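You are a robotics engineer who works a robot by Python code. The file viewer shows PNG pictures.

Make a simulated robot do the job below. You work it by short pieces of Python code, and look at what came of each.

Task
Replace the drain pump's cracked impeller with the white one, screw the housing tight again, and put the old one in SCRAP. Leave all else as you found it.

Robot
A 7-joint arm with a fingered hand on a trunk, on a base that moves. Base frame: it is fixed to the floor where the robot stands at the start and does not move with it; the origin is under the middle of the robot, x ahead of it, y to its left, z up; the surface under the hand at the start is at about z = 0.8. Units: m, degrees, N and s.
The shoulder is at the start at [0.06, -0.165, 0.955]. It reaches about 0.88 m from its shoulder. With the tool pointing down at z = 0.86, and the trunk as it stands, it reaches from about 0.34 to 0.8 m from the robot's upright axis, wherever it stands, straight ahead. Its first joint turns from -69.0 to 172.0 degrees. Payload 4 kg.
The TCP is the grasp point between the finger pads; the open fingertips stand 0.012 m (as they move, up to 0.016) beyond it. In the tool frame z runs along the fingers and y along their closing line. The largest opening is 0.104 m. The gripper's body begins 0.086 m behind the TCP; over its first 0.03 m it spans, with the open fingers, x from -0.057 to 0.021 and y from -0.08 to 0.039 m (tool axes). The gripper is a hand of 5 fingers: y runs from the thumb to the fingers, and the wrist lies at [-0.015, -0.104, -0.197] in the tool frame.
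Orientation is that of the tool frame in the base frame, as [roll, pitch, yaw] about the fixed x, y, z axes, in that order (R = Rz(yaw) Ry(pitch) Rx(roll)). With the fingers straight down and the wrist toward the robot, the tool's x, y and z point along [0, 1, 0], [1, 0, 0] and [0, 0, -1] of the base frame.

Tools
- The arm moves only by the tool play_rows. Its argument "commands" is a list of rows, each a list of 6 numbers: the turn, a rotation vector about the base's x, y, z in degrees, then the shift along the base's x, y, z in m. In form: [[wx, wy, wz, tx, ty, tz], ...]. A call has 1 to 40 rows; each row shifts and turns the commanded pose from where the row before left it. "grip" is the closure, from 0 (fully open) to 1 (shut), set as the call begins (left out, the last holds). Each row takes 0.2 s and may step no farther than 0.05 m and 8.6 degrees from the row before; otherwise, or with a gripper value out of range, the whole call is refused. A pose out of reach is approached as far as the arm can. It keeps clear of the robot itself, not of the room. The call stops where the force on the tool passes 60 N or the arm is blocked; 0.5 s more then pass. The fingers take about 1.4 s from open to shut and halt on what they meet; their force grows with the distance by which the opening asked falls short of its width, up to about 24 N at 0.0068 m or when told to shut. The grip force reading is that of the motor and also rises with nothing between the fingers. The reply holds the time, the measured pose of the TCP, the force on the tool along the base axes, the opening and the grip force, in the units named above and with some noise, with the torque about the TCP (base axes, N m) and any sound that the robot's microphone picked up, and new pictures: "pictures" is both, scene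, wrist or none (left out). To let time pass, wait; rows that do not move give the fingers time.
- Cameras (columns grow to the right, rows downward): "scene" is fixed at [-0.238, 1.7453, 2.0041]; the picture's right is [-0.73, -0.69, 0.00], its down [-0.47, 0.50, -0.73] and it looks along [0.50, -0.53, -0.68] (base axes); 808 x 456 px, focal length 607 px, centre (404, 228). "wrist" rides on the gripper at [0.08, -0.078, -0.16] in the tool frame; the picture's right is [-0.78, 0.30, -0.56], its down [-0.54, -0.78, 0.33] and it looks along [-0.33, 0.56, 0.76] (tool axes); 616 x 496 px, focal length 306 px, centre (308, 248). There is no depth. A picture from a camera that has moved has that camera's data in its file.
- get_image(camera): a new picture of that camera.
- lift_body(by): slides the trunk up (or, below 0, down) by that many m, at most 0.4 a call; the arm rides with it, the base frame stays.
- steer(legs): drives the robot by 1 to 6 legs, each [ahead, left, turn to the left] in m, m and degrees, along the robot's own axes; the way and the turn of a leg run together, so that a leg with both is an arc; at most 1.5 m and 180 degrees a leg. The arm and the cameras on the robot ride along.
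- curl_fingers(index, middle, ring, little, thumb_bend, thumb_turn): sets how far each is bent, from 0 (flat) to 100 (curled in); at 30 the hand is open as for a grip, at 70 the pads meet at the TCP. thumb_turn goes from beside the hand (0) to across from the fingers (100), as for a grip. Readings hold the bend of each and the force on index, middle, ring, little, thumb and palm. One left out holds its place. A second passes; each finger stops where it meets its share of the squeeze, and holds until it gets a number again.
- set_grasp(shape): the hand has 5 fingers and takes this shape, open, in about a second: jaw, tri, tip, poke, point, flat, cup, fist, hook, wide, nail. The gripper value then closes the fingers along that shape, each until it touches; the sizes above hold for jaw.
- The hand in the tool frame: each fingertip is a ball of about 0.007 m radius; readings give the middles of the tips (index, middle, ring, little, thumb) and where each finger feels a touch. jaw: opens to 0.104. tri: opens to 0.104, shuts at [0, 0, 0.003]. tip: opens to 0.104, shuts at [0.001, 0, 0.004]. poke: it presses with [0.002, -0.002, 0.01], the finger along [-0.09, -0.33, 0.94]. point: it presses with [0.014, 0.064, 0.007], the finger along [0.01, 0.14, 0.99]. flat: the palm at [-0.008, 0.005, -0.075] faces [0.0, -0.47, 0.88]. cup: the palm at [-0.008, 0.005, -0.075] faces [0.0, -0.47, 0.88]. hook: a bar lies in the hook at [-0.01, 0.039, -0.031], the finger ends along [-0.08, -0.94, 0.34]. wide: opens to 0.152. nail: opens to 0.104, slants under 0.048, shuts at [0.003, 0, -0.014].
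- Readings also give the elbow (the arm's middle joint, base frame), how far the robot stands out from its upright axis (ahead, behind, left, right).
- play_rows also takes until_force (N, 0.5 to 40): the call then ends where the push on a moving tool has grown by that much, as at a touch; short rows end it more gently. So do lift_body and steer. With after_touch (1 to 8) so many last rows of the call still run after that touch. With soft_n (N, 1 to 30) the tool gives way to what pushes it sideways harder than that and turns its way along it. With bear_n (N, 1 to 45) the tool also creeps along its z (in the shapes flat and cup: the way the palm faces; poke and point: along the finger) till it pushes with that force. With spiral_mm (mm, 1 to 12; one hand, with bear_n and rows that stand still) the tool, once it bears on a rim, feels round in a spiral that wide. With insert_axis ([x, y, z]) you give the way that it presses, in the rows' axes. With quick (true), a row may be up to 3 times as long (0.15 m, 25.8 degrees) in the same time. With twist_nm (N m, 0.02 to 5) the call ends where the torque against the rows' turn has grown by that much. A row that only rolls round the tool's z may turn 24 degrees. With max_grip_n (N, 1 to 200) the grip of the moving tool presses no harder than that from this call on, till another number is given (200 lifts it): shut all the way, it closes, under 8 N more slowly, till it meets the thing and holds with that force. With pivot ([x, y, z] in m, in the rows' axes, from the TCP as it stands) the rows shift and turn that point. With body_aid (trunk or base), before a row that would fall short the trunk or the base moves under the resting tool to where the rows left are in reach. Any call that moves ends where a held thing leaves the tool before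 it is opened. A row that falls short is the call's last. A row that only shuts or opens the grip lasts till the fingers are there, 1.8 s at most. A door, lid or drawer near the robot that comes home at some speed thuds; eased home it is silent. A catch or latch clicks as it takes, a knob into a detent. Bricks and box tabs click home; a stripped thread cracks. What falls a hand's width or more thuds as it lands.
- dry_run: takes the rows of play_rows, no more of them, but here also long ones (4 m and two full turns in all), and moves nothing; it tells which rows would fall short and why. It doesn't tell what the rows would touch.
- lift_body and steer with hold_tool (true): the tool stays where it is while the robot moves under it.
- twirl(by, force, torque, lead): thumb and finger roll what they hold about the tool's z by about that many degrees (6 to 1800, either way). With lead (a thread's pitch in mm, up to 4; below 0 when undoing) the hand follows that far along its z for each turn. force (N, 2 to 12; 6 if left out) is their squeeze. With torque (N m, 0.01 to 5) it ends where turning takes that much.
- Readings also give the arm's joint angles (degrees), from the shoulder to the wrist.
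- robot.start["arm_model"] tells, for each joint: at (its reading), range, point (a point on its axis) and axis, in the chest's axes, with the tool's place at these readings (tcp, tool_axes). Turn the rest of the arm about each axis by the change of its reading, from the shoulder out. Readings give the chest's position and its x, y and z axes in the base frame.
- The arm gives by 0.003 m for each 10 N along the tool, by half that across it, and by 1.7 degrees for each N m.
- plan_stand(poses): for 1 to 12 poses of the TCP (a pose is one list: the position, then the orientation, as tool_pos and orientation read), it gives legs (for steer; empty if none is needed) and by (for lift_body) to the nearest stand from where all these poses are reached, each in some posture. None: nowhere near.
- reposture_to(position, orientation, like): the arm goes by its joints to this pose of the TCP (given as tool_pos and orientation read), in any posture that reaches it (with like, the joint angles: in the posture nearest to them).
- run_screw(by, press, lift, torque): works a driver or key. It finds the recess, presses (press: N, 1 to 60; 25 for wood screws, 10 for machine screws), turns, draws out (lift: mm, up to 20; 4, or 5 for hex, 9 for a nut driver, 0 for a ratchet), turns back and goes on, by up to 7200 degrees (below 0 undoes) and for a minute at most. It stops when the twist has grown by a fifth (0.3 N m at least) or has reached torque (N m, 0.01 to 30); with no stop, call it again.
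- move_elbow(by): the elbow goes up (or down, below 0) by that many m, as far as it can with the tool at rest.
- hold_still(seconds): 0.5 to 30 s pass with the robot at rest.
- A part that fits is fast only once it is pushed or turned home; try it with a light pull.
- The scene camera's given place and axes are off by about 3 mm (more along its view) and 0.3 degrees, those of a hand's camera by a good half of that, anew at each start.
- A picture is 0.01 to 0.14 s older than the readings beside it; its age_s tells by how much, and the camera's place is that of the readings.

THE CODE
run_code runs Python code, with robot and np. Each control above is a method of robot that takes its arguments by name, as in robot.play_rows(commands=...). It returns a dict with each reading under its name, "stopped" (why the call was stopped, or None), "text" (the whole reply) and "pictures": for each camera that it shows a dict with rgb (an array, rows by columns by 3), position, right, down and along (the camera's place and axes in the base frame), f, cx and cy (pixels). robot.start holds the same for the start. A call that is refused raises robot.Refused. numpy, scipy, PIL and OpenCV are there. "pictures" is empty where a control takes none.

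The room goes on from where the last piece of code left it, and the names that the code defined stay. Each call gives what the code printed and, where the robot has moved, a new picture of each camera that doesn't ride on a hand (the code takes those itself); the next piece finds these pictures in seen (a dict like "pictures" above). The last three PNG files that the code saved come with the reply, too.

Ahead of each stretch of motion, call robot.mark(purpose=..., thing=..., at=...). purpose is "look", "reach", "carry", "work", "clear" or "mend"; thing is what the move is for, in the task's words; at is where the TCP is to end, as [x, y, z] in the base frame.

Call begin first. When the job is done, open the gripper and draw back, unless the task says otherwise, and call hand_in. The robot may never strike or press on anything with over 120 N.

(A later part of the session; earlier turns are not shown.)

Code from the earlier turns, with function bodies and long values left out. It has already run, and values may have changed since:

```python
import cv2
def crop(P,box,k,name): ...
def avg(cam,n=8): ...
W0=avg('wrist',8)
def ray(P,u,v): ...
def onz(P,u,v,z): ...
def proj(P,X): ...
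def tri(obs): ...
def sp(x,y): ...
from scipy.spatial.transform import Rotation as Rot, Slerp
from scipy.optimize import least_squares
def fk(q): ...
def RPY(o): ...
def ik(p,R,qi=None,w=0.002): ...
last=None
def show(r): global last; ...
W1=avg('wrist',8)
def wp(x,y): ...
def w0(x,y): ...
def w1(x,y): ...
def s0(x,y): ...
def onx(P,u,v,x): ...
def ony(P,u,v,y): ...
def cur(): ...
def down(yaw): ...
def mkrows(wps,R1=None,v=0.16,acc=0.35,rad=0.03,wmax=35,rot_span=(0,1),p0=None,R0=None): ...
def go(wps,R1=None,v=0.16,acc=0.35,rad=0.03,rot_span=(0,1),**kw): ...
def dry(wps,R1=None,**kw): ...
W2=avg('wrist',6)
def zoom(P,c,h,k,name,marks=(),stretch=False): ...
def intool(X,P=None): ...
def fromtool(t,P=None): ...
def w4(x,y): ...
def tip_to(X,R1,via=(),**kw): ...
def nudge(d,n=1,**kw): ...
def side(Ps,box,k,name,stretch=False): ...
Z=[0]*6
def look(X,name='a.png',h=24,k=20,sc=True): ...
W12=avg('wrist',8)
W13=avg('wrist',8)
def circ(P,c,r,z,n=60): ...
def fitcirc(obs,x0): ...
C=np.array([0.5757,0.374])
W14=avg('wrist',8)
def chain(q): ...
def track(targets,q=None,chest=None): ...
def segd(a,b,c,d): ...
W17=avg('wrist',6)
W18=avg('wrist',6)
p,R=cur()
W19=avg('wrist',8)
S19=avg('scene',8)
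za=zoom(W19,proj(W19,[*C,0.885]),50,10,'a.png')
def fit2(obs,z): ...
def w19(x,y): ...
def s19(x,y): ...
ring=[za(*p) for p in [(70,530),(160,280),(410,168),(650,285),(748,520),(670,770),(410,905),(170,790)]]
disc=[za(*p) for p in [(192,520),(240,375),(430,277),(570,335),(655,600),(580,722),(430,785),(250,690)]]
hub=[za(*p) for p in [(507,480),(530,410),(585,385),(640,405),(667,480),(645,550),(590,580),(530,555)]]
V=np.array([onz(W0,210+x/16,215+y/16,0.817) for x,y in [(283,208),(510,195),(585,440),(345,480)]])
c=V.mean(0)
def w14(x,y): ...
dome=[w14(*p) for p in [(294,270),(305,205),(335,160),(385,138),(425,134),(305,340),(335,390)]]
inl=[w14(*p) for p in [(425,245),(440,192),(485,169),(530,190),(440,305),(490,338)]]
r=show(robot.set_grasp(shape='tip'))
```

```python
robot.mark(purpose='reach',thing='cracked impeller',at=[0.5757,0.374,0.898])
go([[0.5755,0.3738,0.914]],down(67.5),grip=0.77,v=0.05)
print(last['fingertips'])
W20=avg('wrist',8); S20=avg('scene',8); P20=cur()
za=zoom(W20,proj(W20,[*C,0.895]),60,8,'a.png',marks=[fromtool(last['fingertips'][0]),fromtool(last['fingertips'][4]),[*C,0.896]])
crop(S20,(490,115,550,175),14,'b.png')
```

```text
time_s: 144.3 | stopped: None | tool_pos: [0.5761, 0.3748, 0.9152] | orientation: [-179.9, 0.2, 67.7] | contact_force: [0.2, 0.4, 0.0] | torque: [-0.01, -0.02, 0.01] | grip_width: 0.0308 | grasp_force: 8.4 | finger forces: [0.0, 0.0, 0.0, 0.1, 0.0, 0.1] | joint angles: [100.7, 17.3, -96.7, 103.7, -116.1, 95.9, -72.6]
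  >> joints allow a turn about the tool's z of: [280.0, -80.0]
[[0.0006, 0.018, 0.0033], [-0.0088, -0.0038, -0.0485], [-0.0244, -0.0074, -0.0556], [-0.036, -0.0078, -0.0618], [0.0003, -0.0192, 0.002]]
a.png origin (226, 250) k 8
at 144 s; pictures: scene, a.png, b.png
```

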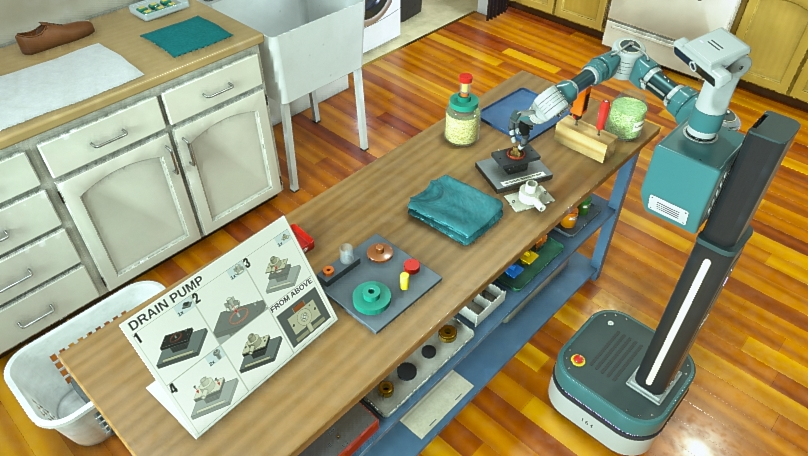

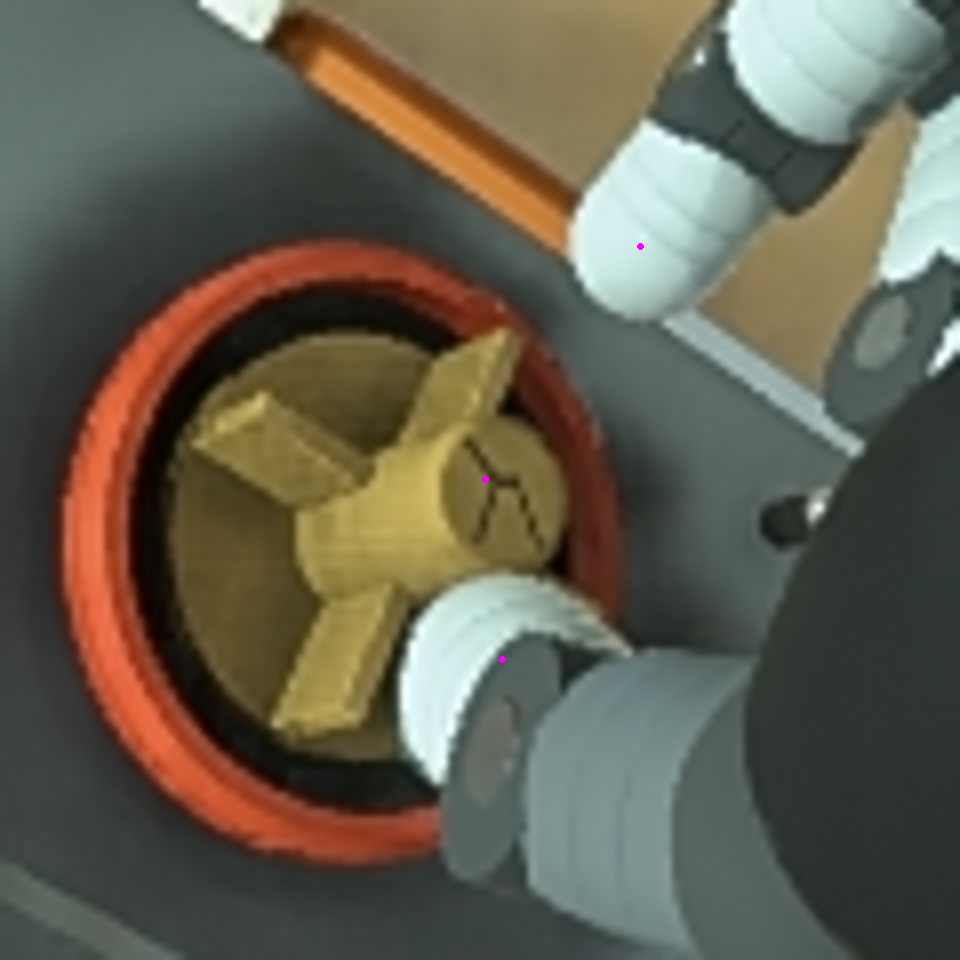

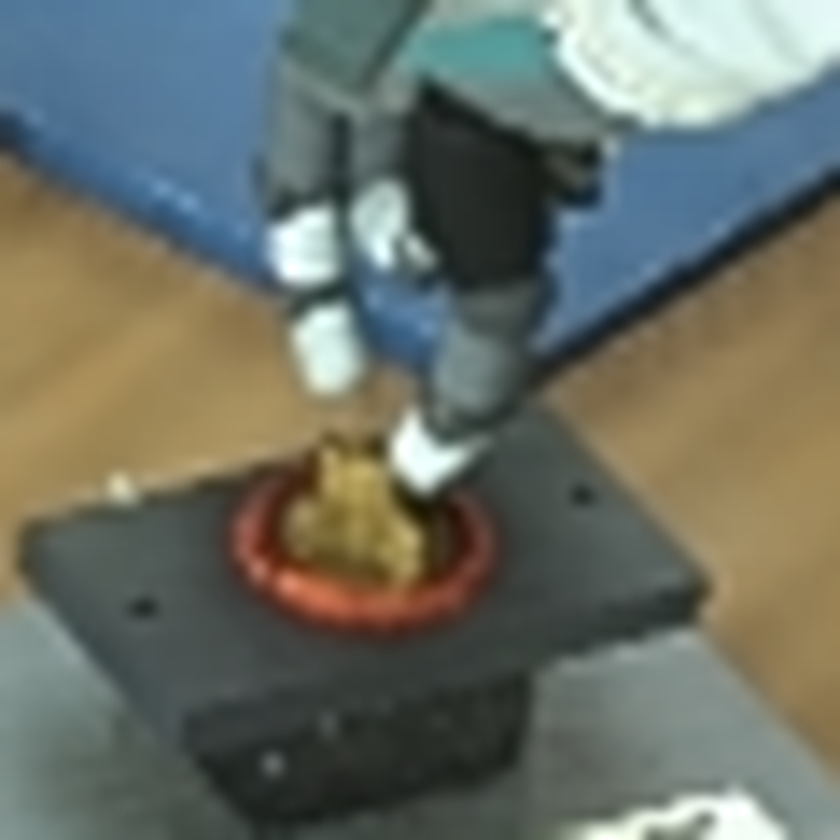

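```python
hub19=(W19,213+587/10,270+482/10)
X,e=tri([za(505,490),hub19]); print(X,e,intool(X))
for z in [0.895,0.897,0.899]:
    X=onz(*za(505,490),z); print(X,intool(X))
ring=[za(*p) for p in [(60,540),(140,335),(345,240),(520,315),(620,560),(350,865),(160,780)]]
print(fit2(ring,0.8715),fit2(ring,0.8735))
print(W20['position'],fromtool([0.08,-0.078,-0.16]))
```

```text
[0.5746 0.3734 0.8986] [array([ 0.3, -0.3]), array([-0.3,  0.1])] [-0.0018 -0.0008  0.0166]
[0.5752 0.3714 0.895 ] [-0.0034  0.0005  0.0202]
[0.5748 0.3726 0.897 ] [-0.0024 -0.0004  0.0182]
[0.5743 0.3738 0.899 ] [-0.0015 -0.0012  0.0162]
(array([0.5746, 0.3728, 0.0286]), array([ 0.5 , -0.45, -0.18,  0.38, -0.08, -0.21,  0.04])) (array([0.5742, 0.3738, 0.0283]), array([ 0.49, -0.44, -0.18,  0.37, -0.08, -0.21,  0.04]))
[0.5344 0.4783 1.0753] [0.5348 0.4788 1.0751]
at 144 s; pictures: none, as the robot has not moved
```

```python
p,R=cur(); d=np.array([0.5749,0.3729,0.8975])-p
show(robot.play_rows(commands=[[0,0,0,d[0]/2,d[1]/2,d[2]/4]]*2+[[0,0,0,0,0,d[2]/6]]*3,until_force=2))
W21=avg('wrist',6); P21=cur()
show(robot.play_rows(commands=[Z],grip=1.0))
show(robot.play_rows(commands=[Z,Z,Z])); print(last['fingertips'])
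W22=avg('wrist',8); P22=cur()
side([W21,W22],(235,250,345,370),6,'a.png')
```

```text
time_s: 146.0 | stopped: stopped in row 5: the force on the tool changed by as much as was asked; the commanded pose now lies on the row's line, as far along as the tool got | tool_pos: [0.5747, 0.3724, 0.9019] | orientation: [-179.9, 0.2, 67.8] | contact_force: [-0.1, -0.2, 0.4] | torque: [0.0, -0.01, 0.0] | grip_width: 0.0269 | grasp_force: 0.0 | finger forces: [0.0, 0.0, 0.0, 0.0, 0.4, 0.0] | joint angles: [99.6, 17.6, -97.8, 104.4, -117.4, 95.1, -71.7]
  >> joints allow a turn about the tool's z of: [280.0, -80.0]
  >> stopped in row 5: the force on the tool changed by as much as was asked; the commanded pose now lies on the row's line, as far along as the tool got
time_s: 147.0 | stopped: None | tool_pos: [0.574, 0.3729, 0.9018] | orientation: [180.0, 0.2, 67.8] | contact_force: [1.0, -0.1, 1.9] | torque: [0.02, 0.01, -0.04] | grip_width: 0.0194 | grasp_force: 11.3 | finger forces: [2.5, 0.0, 0.1, 0.1, 0.0, 0.0] | joint angles: [99.6, 17.6, -97.8, 104.6, -117.5, 95.3, -71.5]
  >> mean force: [0.15, -0.31, 1.07]
  >> touch: [[0.002, 0.016, 0.0113], -, -, -, -]
  >> joints allow a turn about the tool's z of: [280.0, -80.0]
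time_s: 148.2 | stopped: None | tool_pos: [0.5741, 0.3725, 0.9018] | orientation: [179.9, 0.2, 68.0] | contact_force: [0.0, -1.8, 1.9] | torque: [-0.06, -0.14, 0.01] | grip_width: 0.0155 | grasp_force: 24.0 | finger forces: [21.4, 0.1, 0.0, 0.0, 17.7, 0.0] | joint angles: [99.7, 17.5, -97.9, 104.6, -117.7, 95.3, -71.4]
  >> mean force: [1.13, -2.04, 1.97]
  >> touch: [[0.0032, 0.0169, 0.0125], -, -, -, [0.0021, -0.0064, 0.001]]
  >> joints allow a turn about the tool's z of: [280.0, -80.0]
[[0.0008, 0.0159, 0.0031], [-0.0087, -0.0042, -0.0564], [-0.0251, -0.0071, -0.0642], [-0.0354, -0.0066, -0.0691], [-0.0012, -0.0108, 0.001]]
at 148 s; pictures: scene, a.png
```

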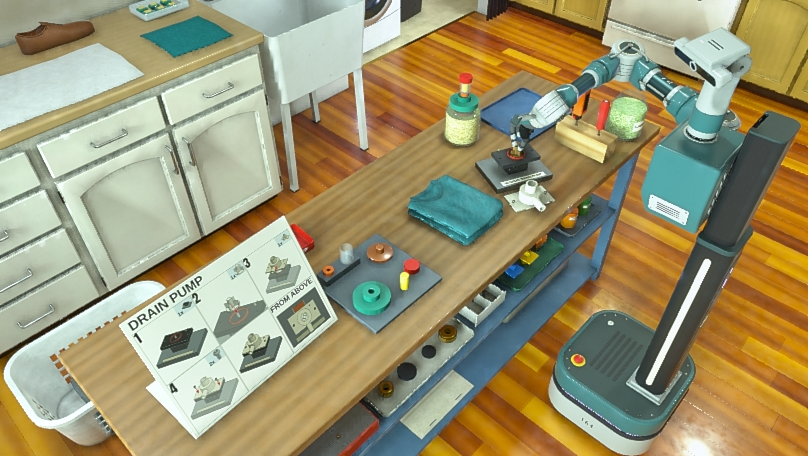

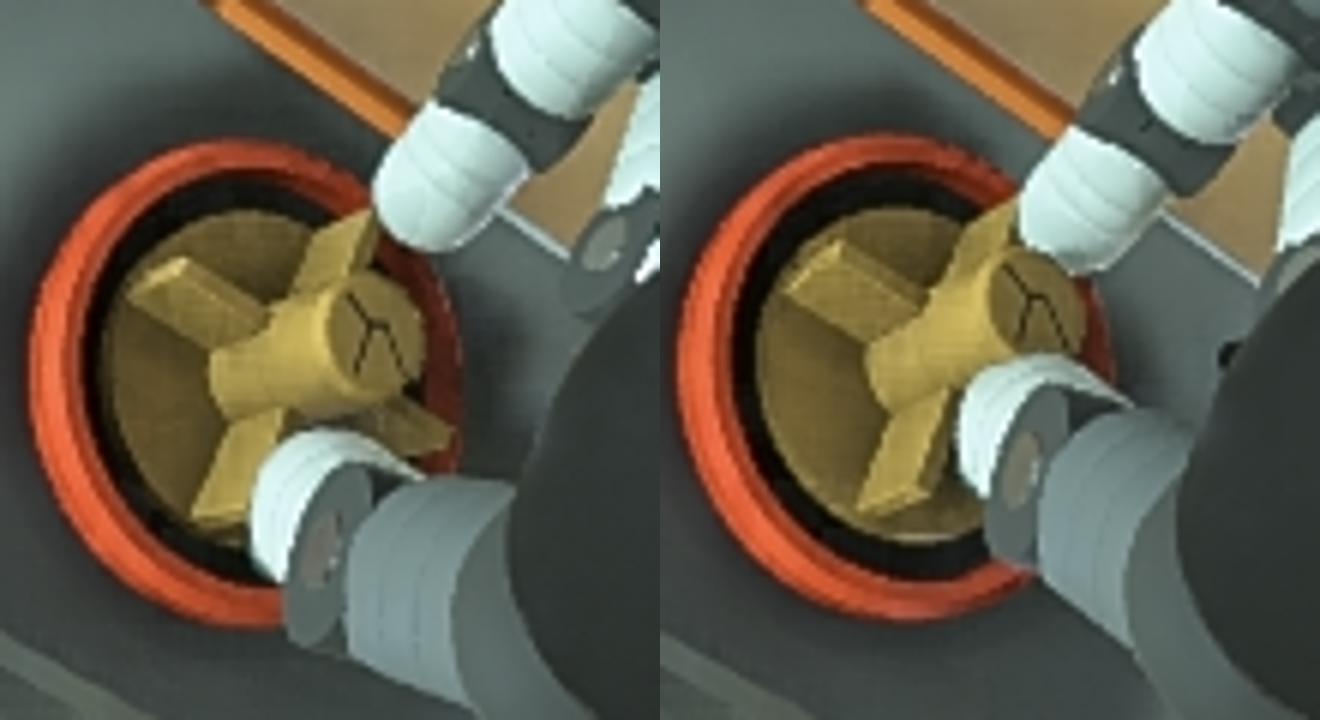

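```python
robot.mark(purpose='mend',thing='cracked impeller',at=[0.574,0.375,0.896])
show(robot.play_rows(commands=[Z],grip=0.72))
p,R=cur()
go([[p[0],p[1]+0.001,0.910],[0.574,0.375,0.911]],down(113),v=0.05,rot_span=(0.35,1))
print(last['fingertips'])
W23=avg('wrist',8); S23=avg('scene',8); P23=cur()
za=zoom(W23,proj(W23,[*C,0.895]),60,8,'a.png',marks=[fromtool(last['fingertips'][0]),fromtool(last['fingertips'][4]),[0.5747,0.3733,0.898]])
crop(W23,(0,0,616,496),2,'w.png')
crop(W20,(0,0,616,496),2,'w2.png')
```

```text
time_s: 149.5 | stopped: None | tool_pos: [0.5734, 0.3726, 0.9022] | orientation: [-179.9, 0.1, 67.9] | contact_force: [0.4, -0.3, -0.4] | torque: [0.01, 0.01, 0.01] | grip_width: 0.0306 | grasp_force: 0.1 | finger forces: [0.0, 0.1, 0.1, 0.0, 0.2, 0.0] | joint angles: [99.6, 17.6, -97.8, 104.6, -117.4, 95.2, -71.6]
  >> mean force: [0.2, -1.12, 0.92]
  >> joints allow a turn about the tool's z of: [280.0, -80.0]
time_s: 152.5 | stopped: None | tool_pos: [0.5742, 0.3742, 0.9126] | orientation: [180.0, 0.1, 112.7] | contact_force: [0.3, 0.4, -0.9] | torque: [0.04, 0.0, 0.01] | grip_width: 0.0305 | grasp_force: 0.1 | finger forces: [0.1, 0.1, 0.0, 0.0, 0.0, 0.1] | joint angles: [99.2, 30.4, -96.2, 110.0, -116.2, 67.1, -115.8]
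  >> joints allow a turn about the tool's z of: [330.0, -30.0]
[[0.0003, 0.0217, 0.0036], [-0.0083, -0.0033, -0.0468], [-0.0248, -0.0069, -0.0558], [-0.0357, -0.0081, -0.0614], [0.0006, -0.0233, 0.0035]]
a.png origin (229, 250) k 8
at 153 s; pictures: scene, a.png, w.png, w2.png
```

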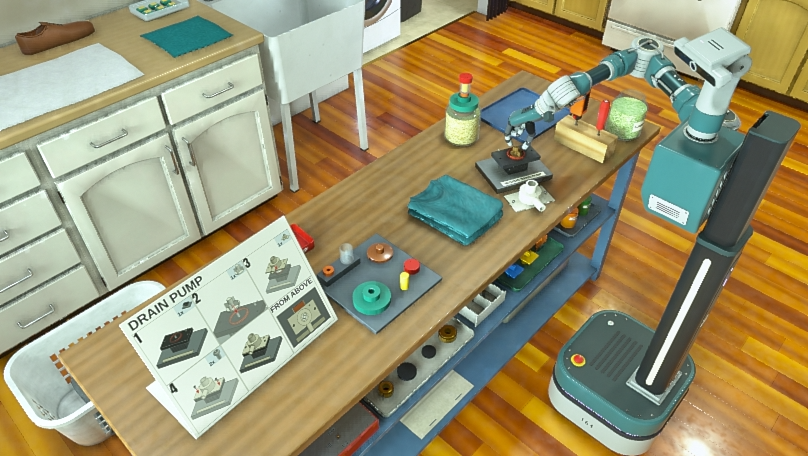

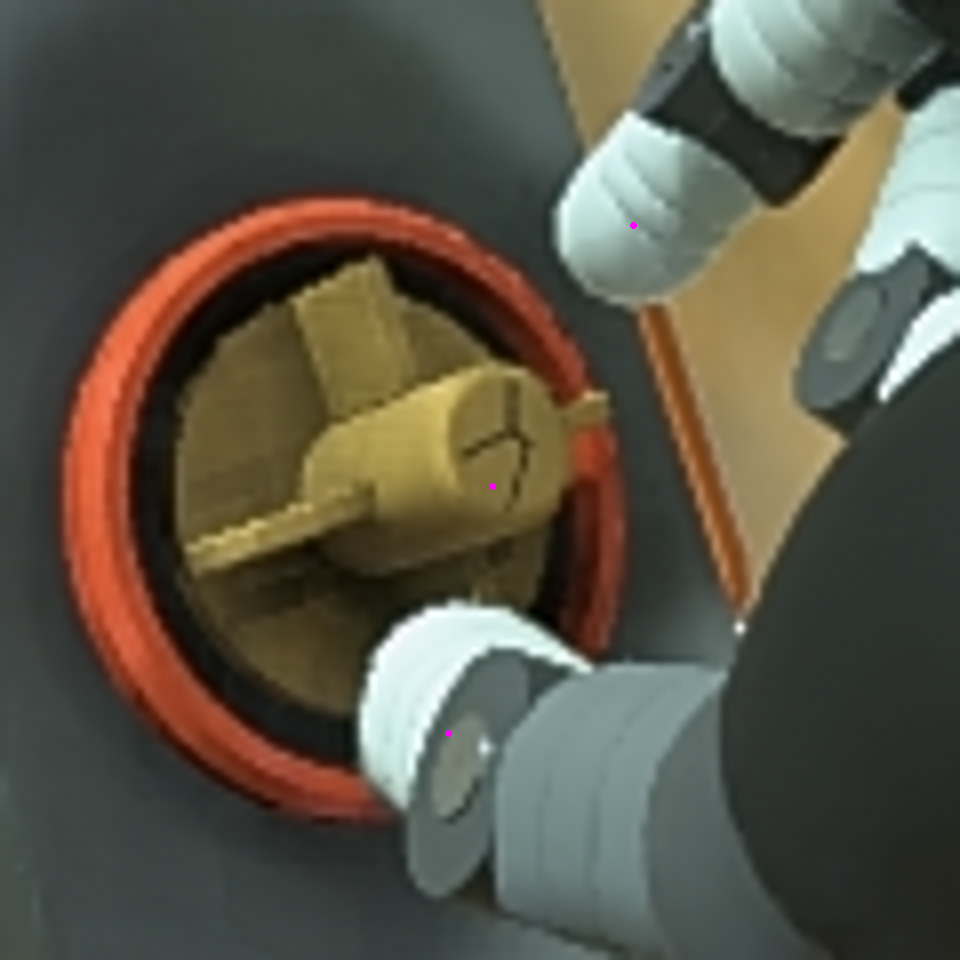

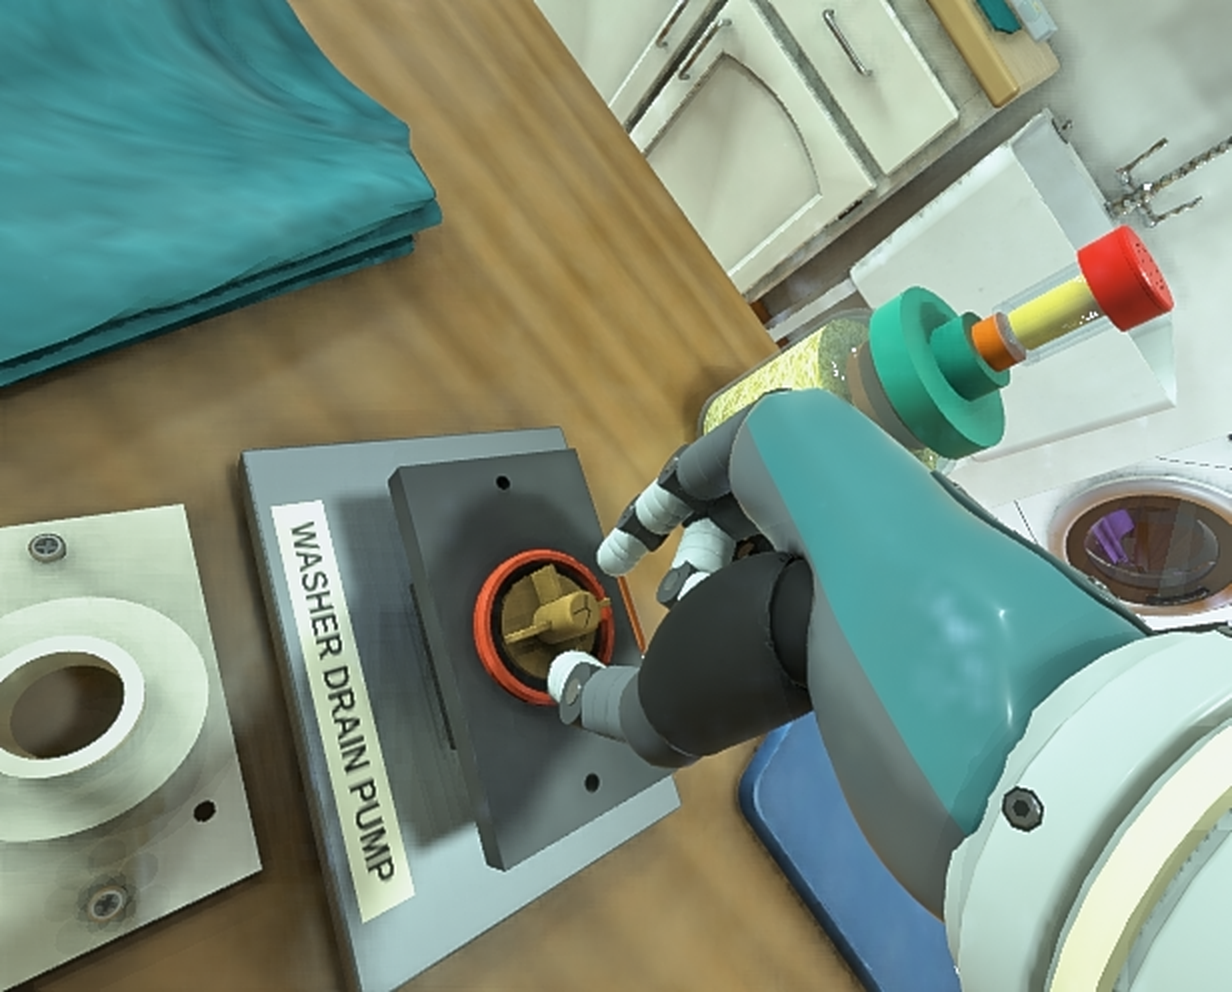

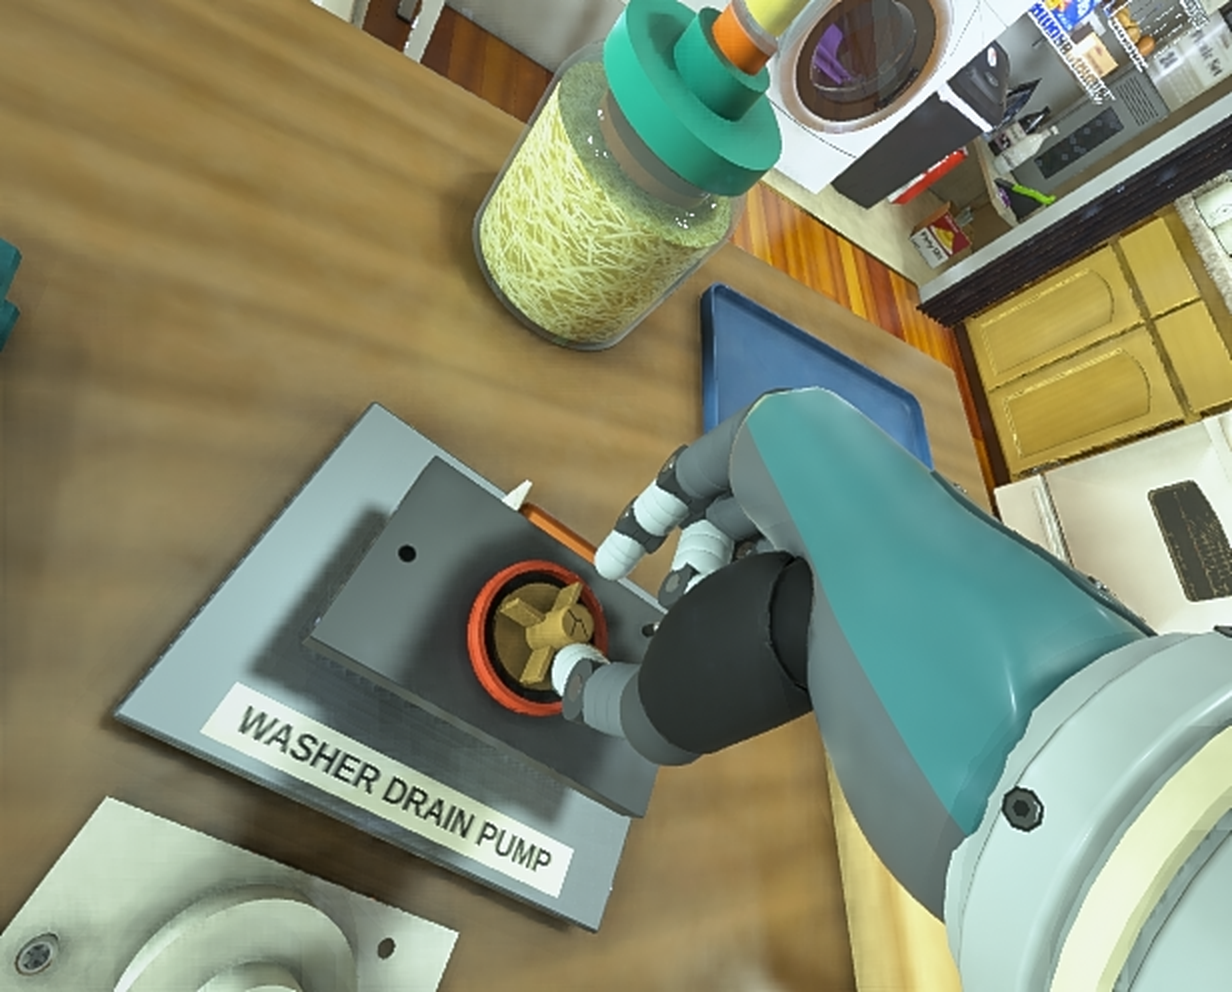

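```python
IM=dict(W1=W1,W13=W13,W17=W17,W19=W19,W20=W20,W23=W23)
F={'holeL':dict(W19=(420,531),W20=(407,553.5),W23=(503,482.5),W17=(730.5,368)),
'plBL':dict(W19=(474,463),W20=(436,456),W23=(575,449),W17=(754,323)),
'plFL':dict(W19=(314,567),W20=(311,636),W23=(397,467)),
'bBL':dict(W19=(447,421),W20=(375,402),W23=(559,427),W13=(440,442),W1=(323.3,460.3),W17=(682,310)),
'bFL':dict(W19=(139,592),W20=(115,714),W23=(243,451),W13=(159,601),W1=(84,578)),
'hpin':dict(W19=(269.5,910.5),W20=(386,948),W23=(205,811)),
'hBL':dict(W19=(104,662),W20=(108,797),W23=(184,504)),
'hBR':dict(W19=(341,930),W20=(459,933),W23=(262,869)),
'lab1':dict(W19=(245,603),W20=(237,683),W23=(322,500),W13=(253,611)),
'lab2':dict(W19=(198,632),W20=(201,732),W23=(271,506),W13=(211,637)),
'lab3':dict(W19=(480,889),W20=(574,849),W23=(414,895),W13=(465,873)),
'lab4':dict(W19=(447,929),W20=(560,898),W23=(363,922),W13=(433,910)),
}
def darkc(P,u,v,r=5):
    g=cv2.cvtColor(P['rgb'],cv2.COLOR_RGB2GRAY).astype(float); i,j=int(u),int(v)
    w=g[j-r:j+r+1,i-r:i+r+1]; bg=np.median(np.r_[w[0],w[-1],w[:,0],w[:,-1]]); m=np.clip((bg-w)/(bg-w.min())-0.3,0,0.5)
    yy,xx=np.mgrid[j-r:j+r+1,i-r:i+r+1]; return (m*xx).sum()/m.sum()+.5,(m*yy).sum()/m.sum()+.5
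OB=[]
for n,d in F.items():
    for k,(u,v) in d.items():
        uv=(u/2,v/2)
        if n in('holeL','hpin'): uv=darkc(IM[k],*uv,r=7 if n=='hpin' else 5)
        OB.append((n,k,uv,0.25 if n in('holeL','hpin') else 0.5))
# far features
sift=cv2.SIFT_create(); KP={}
mask=np.full((496,616),255,np.uint8); cv2.fillPoly(mask,[np.int32([[255,400],[270,320],[295,230],[380,185],[616,300],[616,496],[460,496],[380,400]])],0)
for k,P in IM.items(): KP[k]=sift.detectAndCompute(cv2.cvtColor(P['rgb'],cv2.COLOR_RGB2GRAY),mask)
nf=0
for a,b in [('W19','W20'),('W19','W23'),('W20','W23'),('W1','W19'),('W1','W23'),('W1','W20'),('W17','W19'),('W13','W20'),('W13','W23')]:
    ms=[m for m,n in cv2.BFMatcher().knnMatch(KP[a][1],KP[b][1],k=2) if m.distance<0.65*n.distance]; c=0
    for m in ms:
        ua=np.array(KP[a][0][m.queryIdx].pt)+.5;ub=np.array(KP[b][0][m.trainIdx].pt)+.5
        X,e=tri([(IM[a],*ua),(IM[b],*ub)])
        if np.abs(e).max()<2.5 and (X-IM[a]['position'])@IM[a]['along']>0.1 and c<20 and np.linalg.norm(X)<6:
            OB+= [(f'f{nf}',a,tuple(ua),0.5),(f'f{nf}',b,tuple(ub),0.5)]; nf+=1;c+=1
    print(a,b,c)
names=list(dict.fromkeys(o[0] for o in OB)); ks=list(IM)
X0=np.array([tri([(IM[o[1]],*o[2]) for o in OB if o[0]==n])[0] for n in names])
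def corr(P,c,e=None):
    Rc=np.c_[P['right'],P['down'],P['along']]; Q=dict(P)
    Q['position']=P['position']+Rc@c[:3]; R2=Rc@Rot.from_rotvec(c[3:6]).as_matrix()
    if e is not None: Q['position']=Q['position']+e[:3]; R2=Rot.from_rotvec(e[3:]).as_matrix()@R2
    Q['right'],Q['down'],Q['along']=R2.T; return Q
oi=np.array([names.index(o[0]) for o in OB]); ok=np.array([ks.index(o[1]) for o in OB]); ouv=np.array([o[2] for o in OB]); osg=np.array([o[3] for o in OB])
def res(x):
    c=x[:6];E=x[6:6+6*len(ks)].reshape(-1,6);X=x[6+6*len(ks):].reshape(-1,3); r=np.zeros((len(OB),2))
    for i,k in enumerate(ks): r[ok==i]=proj(corr(IM[k],c,E[i]),X[oi[ok==i]])-ouv[ok==i]
    return np.r_[(r/osg[:,None]).ravel(),c/[.002,.002,.004,.004,.004,.004],(E/[.0003,.0003,.0003,.001,.001,.001]).ravel()]
s=least_squares(res,np.r_[np.zeros(6+6*len(ks)),X0.ravel()],loss='soft_l1',x_scale='jac',max_nfev=40)
CAL=s.x[:6]; cov=np.linalg.pinv(s.jac.T@s.jac)
print('cal',CAL[:3]*1000,np.degrees(CAL[3:]),'sd',np.sqrt(np.diag(cov))[:6]*1000,'rms',np.sqrt(np.mean(s.fun**2)))
print(s.x[6:6+6*len(ks)].reshape(-1,6)*1000)
XF=dict(zip(names,s.x[6+6*len(ks):].reshape(-1,3)))
for n in F: print(n,XF[n])
print('delta in base',corr(W19,CAL)['position']-W19['position'])
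```

```text
W19 W20 20
W19 W23 20
W20 W23 20
W1 W19 20
W1 W23 10
W1 W20 20
W17 W19 20
W13 W20 20
W13 W23 20
cal [-2.3879 -1.298  -3.4228] [ 0.181   0.0058 -0.0048] sd [2.6278 1.6479 3.5045 3.1736 2.5465 2.2289] rms 0.6830155891869335
[[-0.0575  0.0166 -0.0115  0.4328  0.4634  1.2293]
 [ 0.1827 -0.3792  0.1366 -3.3818 -0.8543  0.4559]
 [ 0.0093  0.0051  0.0516 -0.0295 -0.6577  0.1197]
 [ 0.2471  0.0281 -0.3227  0.1705 -0.0863 -0.3062]
 [-0.0874  0.1377  0.0511  0.1551  0.1434  0.0489]
 [-0.3102  0.0617  0.0057  0.1133  0.8693 -4.3331]]
holeL [0.5982 0.4291 0.8726]
plBL [0.6368 0.4231 0.8729]
plFL [0.568  0.4545 0.8731]
bBL [0.6833 0.4375 0.8179]
bFL [0.5481 0.4992 0.8195]
hpin [0.4688 0.4007 0.8006]
hBL [0.5241 0.496  0.803 ]
hBR [0.4698 0.3729 0.8015]
lab1 [0.5592 0.4677 0.8206]
lab2 [0.5431 0.4752 0.8207]
lab3 [0.4967 0.3299 0.8171]
lab4 [0.4805 0.3391 0.8206]
delta in base [-0.0015  0.0037  0.0017]
at 153 s; pictures: none, as the robot has not moved
```

```python
def K(P): return corr(P,CAL)
def Kp(o): return (K(o[0]),o[1],o[2])
z23=za
def z20(x,y): return (K(W20),226+x/8,250+y/8)
def z19(x,y): return (K(W19),213+x/10,270+y/10)
print('hub top',tri([Kp(z23(508,445)),z20(505,490),z19(587,482)]))
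print('crack junction',tri([Kp(z23(510,433)),z20(495,483),z19(582,455)]))
print('vane L',tri([Kp(z23(375,262)),z20(260,400),z19(352,300)]),tri([Kp(z23(300,300)),z20(195,440),z19(285,335)]))
print('vane back',tri([Kp(z23(603,405)),z20(510,335),z19(672,338)]))
print('vane front',tri([Kp(z23(200,560)),z20(283,720),z19(275,685)]))
for z in [0.909,0.912]: print('dome',z,fit2([Kp(o) for o in dome],z)[0])
ring23=[Kp(z23(*p)) for p in [(60,490),(130,300),(335,197),(520,285),(628,520),(340,825),(150,715)]]
for z in [0.873,0.876]: print('ring',z,fit2(ring23,z)[0],fit2([Kp(o) for o in ring],z)[0])
print('holeR',onz(K(W23),*darkc(W23,591.5/2,783/2),0.873),onz(K(W23),*darkc(W23,503/2,482.5/2),0.873))
```

```text
hub top (array([0.5742, 0.3783, 0.9019]), [array([-0. ,  0.6]), array([0.3, 0.8]), array([-0.2, -1.3])])
crack junction (array([0.5752, 0.3791, 0.9018]), [array([-0.2,  0.2]), array([0.4, 0. ]), array([-0.2, -0.4])])
vane L (array([0.5823, 0.3955, 0.89  ]), [array([-0.1,  0.3]), array([-0. ,  0.6]), array([ 0.2, -0.8])]) (array([0.5815, 0.3957, 0.8776]), [array([0.3, 0.1]), array([0.1, 0.1]), array([-0.3, -0.1])])
vane back (array([0.5906, 0.3721, 0.8923]), [array([0.2, 0.5]), array([0.4, 0.3]), array([-0.6, -0.7])])
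vane front (array([0.5586, 0.3849, 0.876 ]), [array([-0.7,  0.2]), array([ 0.6, -0.1]), array([-0. , -0.5])])
dome 0.909 [0.5748 0.3767 0.0336]
dome 0.912 [0.5735 0.3781 0.0331]
ring 0.873 [0.5766 0.3776 0.0286] [0.5753 0.3767 0.0286]
ring 0.876 [0.575  0.3783 0.0282] [0.5747 0.3782 0.0282]
holeR [0.5519 0.3271 0.873 ] [0.5984 0.4295 0.873 ]
at 153 s; pictures: none, as the robot has not moved
```

```python
AX=np.array([0.5749,0.3782])
R1=down(113); tgt=np.array([*AX,0.8975])-R1.apply([0.0005,-0.0008,0])
robot.mark(purpose='reach',thing='cracked impeller',at=tgt.round(4).tolist())
go([[tgt[0],tgt[1],0.906],tgt],R1,v=0.03,until_force=3)
W24=avg('wrist',6); print(tgt,intool([*AX,0.902]))
side([W24],(235,250,345,370),7,'a.png')
```

```text
time_s: 153.9 | stopped: None | tool_pos: [0.5769, 0.3793, 0.8956] | orientation: [-180.0, -0.1, 113.1] | contact_force: [0.3, 0.0, -0.8] | torque: [-0.02, 0.02, 0.0] | grip_width: 0.0305 | grasp_force: 0.0 | finger forces: [0.0, 0.0, 0.1, 0.0, 0.0, 0.1] | joint angles: [97.6, 29.6, -97.1, 109.4, -118.1, 65.9, -115.2]
  >> joints allow a turn about the tool's z of: [330.0, -30.0]
[0.5758 0.3781 0.8975] [-0.0002 -0.0023 -0.0064]
at 154 s; pictures: scene, a.png
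```

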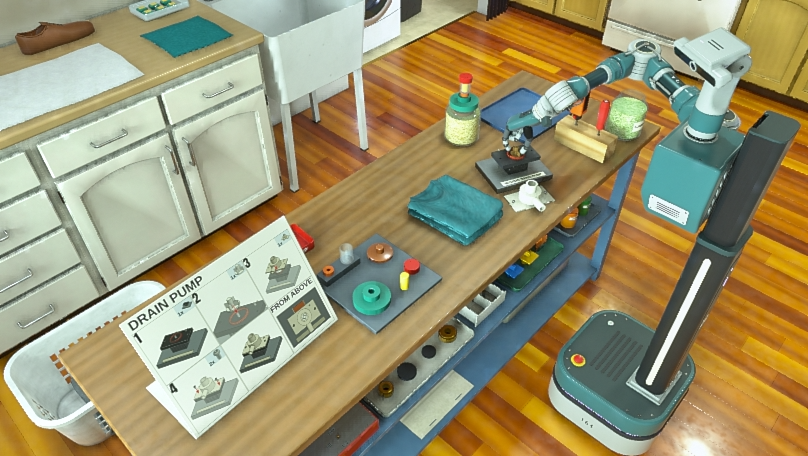

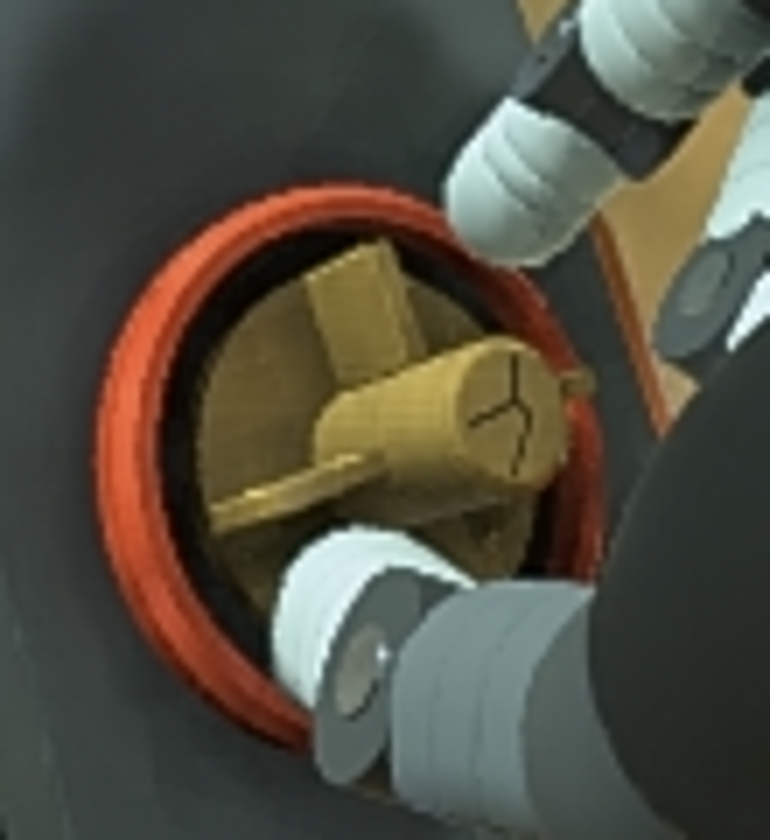

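```python
show(robot.play_rows(commands=[Z,Z,Z,Z,Z,Z,Z,Z,Z],grip=1.0)); print(last['fingertips'])
W25=avg('wrist',6); P25=cur()
side([W24,W25],(235,250,345,370),6,'a.png')
```

```text
time_s: 156.8 | stopped: None | tool_pos: [0.5768, 0.3789, 0.8957] | orientation: [-180.0, -0.1, 113.1] | contact_force: [-0.5, -1.7, 0.2] | torque: [-0.03, 0.01, -0.02] | grip_width: 0.008 | grasp_force: 10.4 | finger forces: [9.7, 0.0, 0.1, 0.0, 10.1, 0.0] | joint angles: [97.6, 29.6, -97.1, 109.4, -118.1, 66.0, -115.3]
  >> mean force: [-0.13, -0.26, 0.0]
  >> touch: [[0.0025, 0.0037, 0.0041], -, -, -, [0.0009, -0.009, 0.0025]]
  >> joints allow a turn about the tool's z of: [330.0, -30.0]
[[0.0024, 0.0084, 0.0034], [-0.0079, -0.0018, -0.0577], [-0.0256, -0.0052, -0.0667], [-0.0365, -0.005, -0.0695], [0.0, -0.0155, 0.0026]]
at 157 s; pictures: scene, a.png
```

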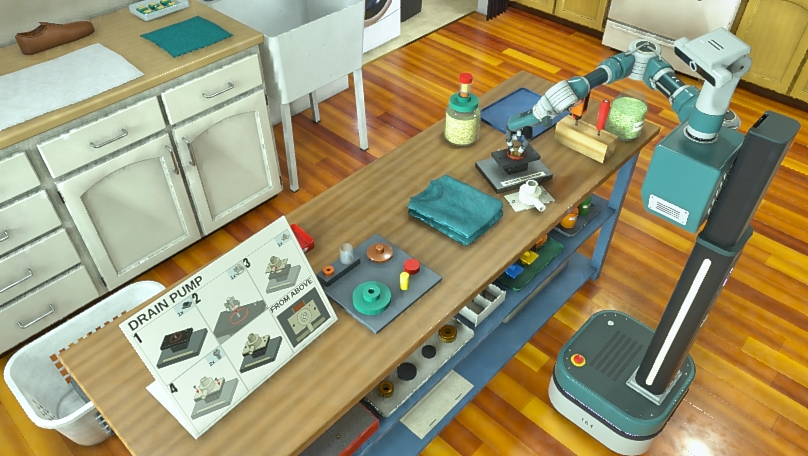

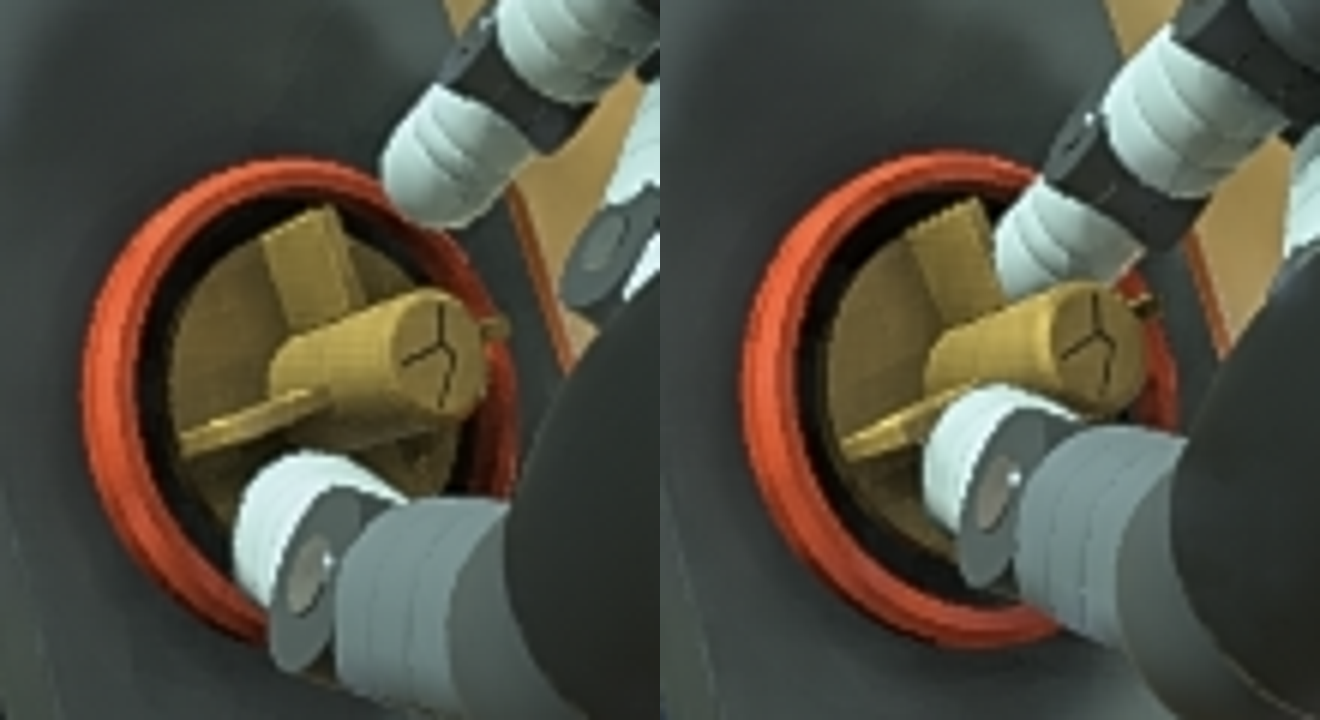

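```python
robot.mark(purpose='work',thing='cracked impeller',at=[0.5768,0.379,0.935])
show(robot.play_rows(commands=[[0,0,0,0,0,0.002]]*6+[[0,0,0,0,0,0.004]]*7,until_force=18)); print(last['fingertips'])
W26=avg('wrist',8); S26=avg('scene',6)
side([W25,W26],(225,250,345,370),6,'a.png')
crop(S26,(490,110,550,175),14,'b.png')
```

```text
time_s: 159.9 | stopped: None | tool_pos: [0.5764, 0.3788, 0.9363] | orientation: [-180.0, -0.1, 113.1] | contact_force: [0.1, 0.7, -0.5] | torque: [-0.01, -0.02, 0.0] | grip_width: 0.0081 | grasp_force: 10.7 | finger forces: [10.4, 0.0, 0.1, 0.0, 10.6, 0.1] | joint angles: [101.2, 29.8, -94.3, 108.9, -112.8, 68.4, -117.7]
  >> touch: [[0.0016, 0.0034, 0.0043], -, -, -, [0.0032, -0.0094, 0.0031]]
  >> joints allow a turn about the tool's z of: [320.0, -30.0]
[[0.0024, 0.0084, 0.0034], [-0.0079, -0.0018, -0.0577], [-0.025, -0.0045, -0.0657], [-0.0365, -0.005, -0.0695], [0.0031, -0.0151, 0.0033]]
at 160 s; pictures: scene, a.png, b.png
```

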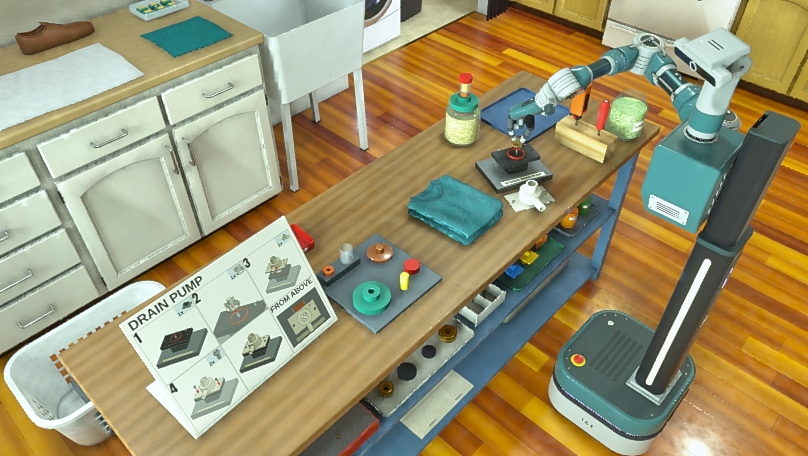

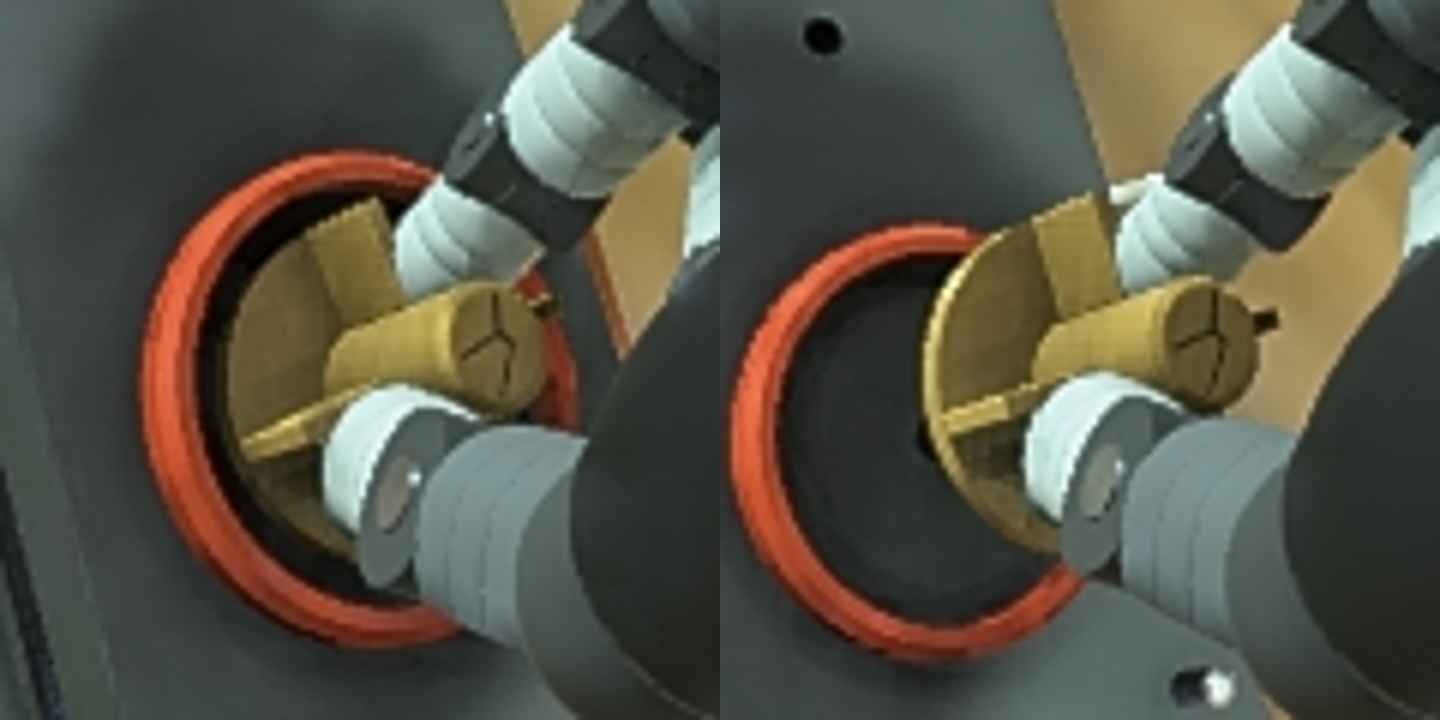

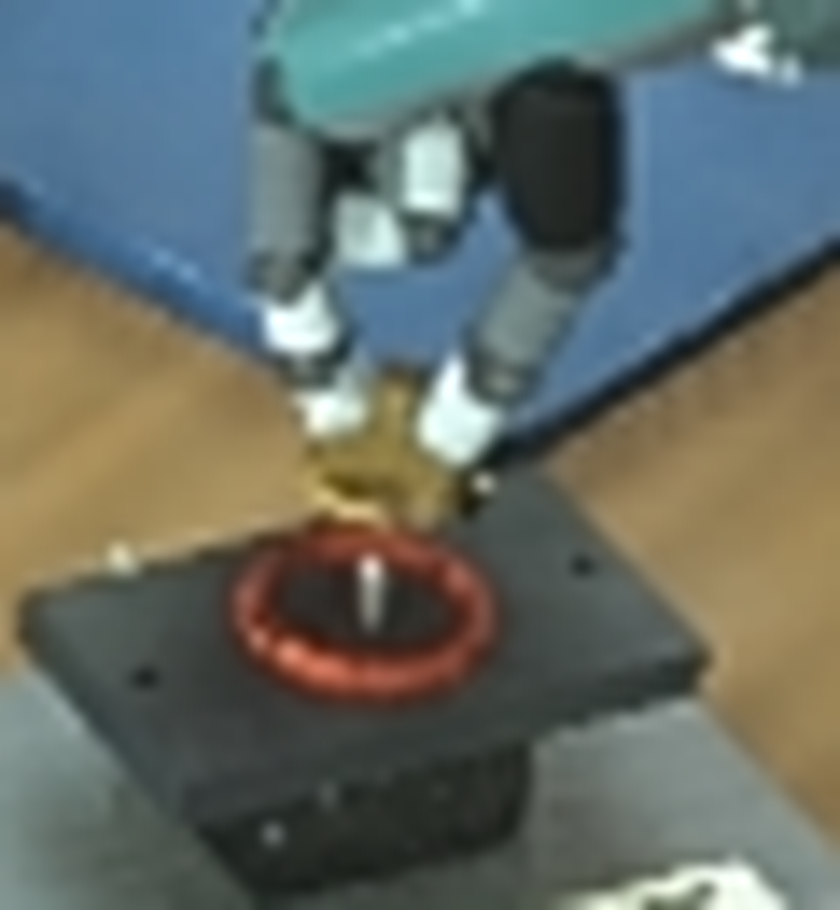

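```python
robot.mark(purpose='carry',thing='cracked impeller to the tray',at=[0.765,0.02,0.826])
ch=np.array(last['chest position'])
for dy in [0,-0.08,-0.15]:
    out=[]
    for yaw in [113,122,132]:
        q,e,m=ik(np.array([0.704,0.008,0.825])-ch-[0,dy,0],down(yaw).as_matrix(),qi=np.array([78,58,-83,80,-113,52,-150.]))
        out.append((yaw,round(e*1000),round(m),q.round(0).tolist(),(chain(q)[3]+ch+[0,dy,0]).round(2).tolist()))
    print(dy,*out,sep='\n  ')
p,R=cur()
go([[p[0]+0.008,p[1]-0.01,0.945],[0.605,0.335,0.948]],down(111),v=0.08)
W27=avg('wrist',8)
za=zoom(K(W27),proj(K(W27),[*AX,0.882]),36,13,'a.png',marks=[[*AX,0.873]])
```

```text
0
  (113, 19, 0, [100.0, 57.0, -117.0, 82.0, -90.0, 35.0, -172.0], [0.3, -0.11, 1.11])
  (122, 35, 0, [108.0, 55.0, -130.0, 86.0, -90.0, 27.0, -172.0], [0.3, -0.1, 1.14])
  (132, 50, 0, [117.0, 51.0, -147.0, 90.0, -90.0, 15.0, -172.0], [0.31, -0.09, 1.17])
-0.08
  (113, 3, 0, [94.0, 52.0, -108.0, 80.0, -90.0, 40.0, -172.0], [0.32, -0.17, 1.1])
  (122, 19, 0, [101.0, 51.0, -118.0, 85.0, -90.0, 34.0, -172.0], [0.32, -0.17, 1.12])
  (132, 36, 0, [109.0, 49.0, -132.0, 90.0, -90.0, 25.0, -172.0], [0.33, -0.16, 1.15])
-0.15
  (113, 0, 11, [90.0, 47.0, -102.0, 83.0, -100.0, 43.0, -161.0], [0.35, -0.22, 1.08])
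  (122, 6, 0, [95.0, 46.0, -109.0, 83.0, -90.0, 38.0, -172.0], [0.35, -0.21, 1.1])
  (132, 24, 0, [102.0, 45.0, -120.0, 88.0, -90.0, 31.0, -172.0], [0.35, -0.21, 1.13])
time_s: 161.2 | stopped: None | tool_pos: [0.6045, 0.3366, 0.9471] | orientation: [179.9, 0.2, 111.1] | contact_force: [0.8, 0.3, 0.4] | torque: [-0.03, 0.02, -0.01] | grip_width: 0.0081 | grasp_force: 10.6 | finger forces: [10.5, 0.0, 0.0, 0.1, 10.5, 0.0] | joint angles: [101.7, 34.6, -93.8, 105.6, -110.1, 67.4, -124.3]
  >> touch: [[0.0021, 0.0035, 0.0038], -, -, -, [0.0021, -0.0097, 0.0031]]
  >> joints allow a turn about the tool's z of: [320.0, -30.0]
a.png origin (160, 272) k 13
at 161 s; pictures: scene, a.png
```

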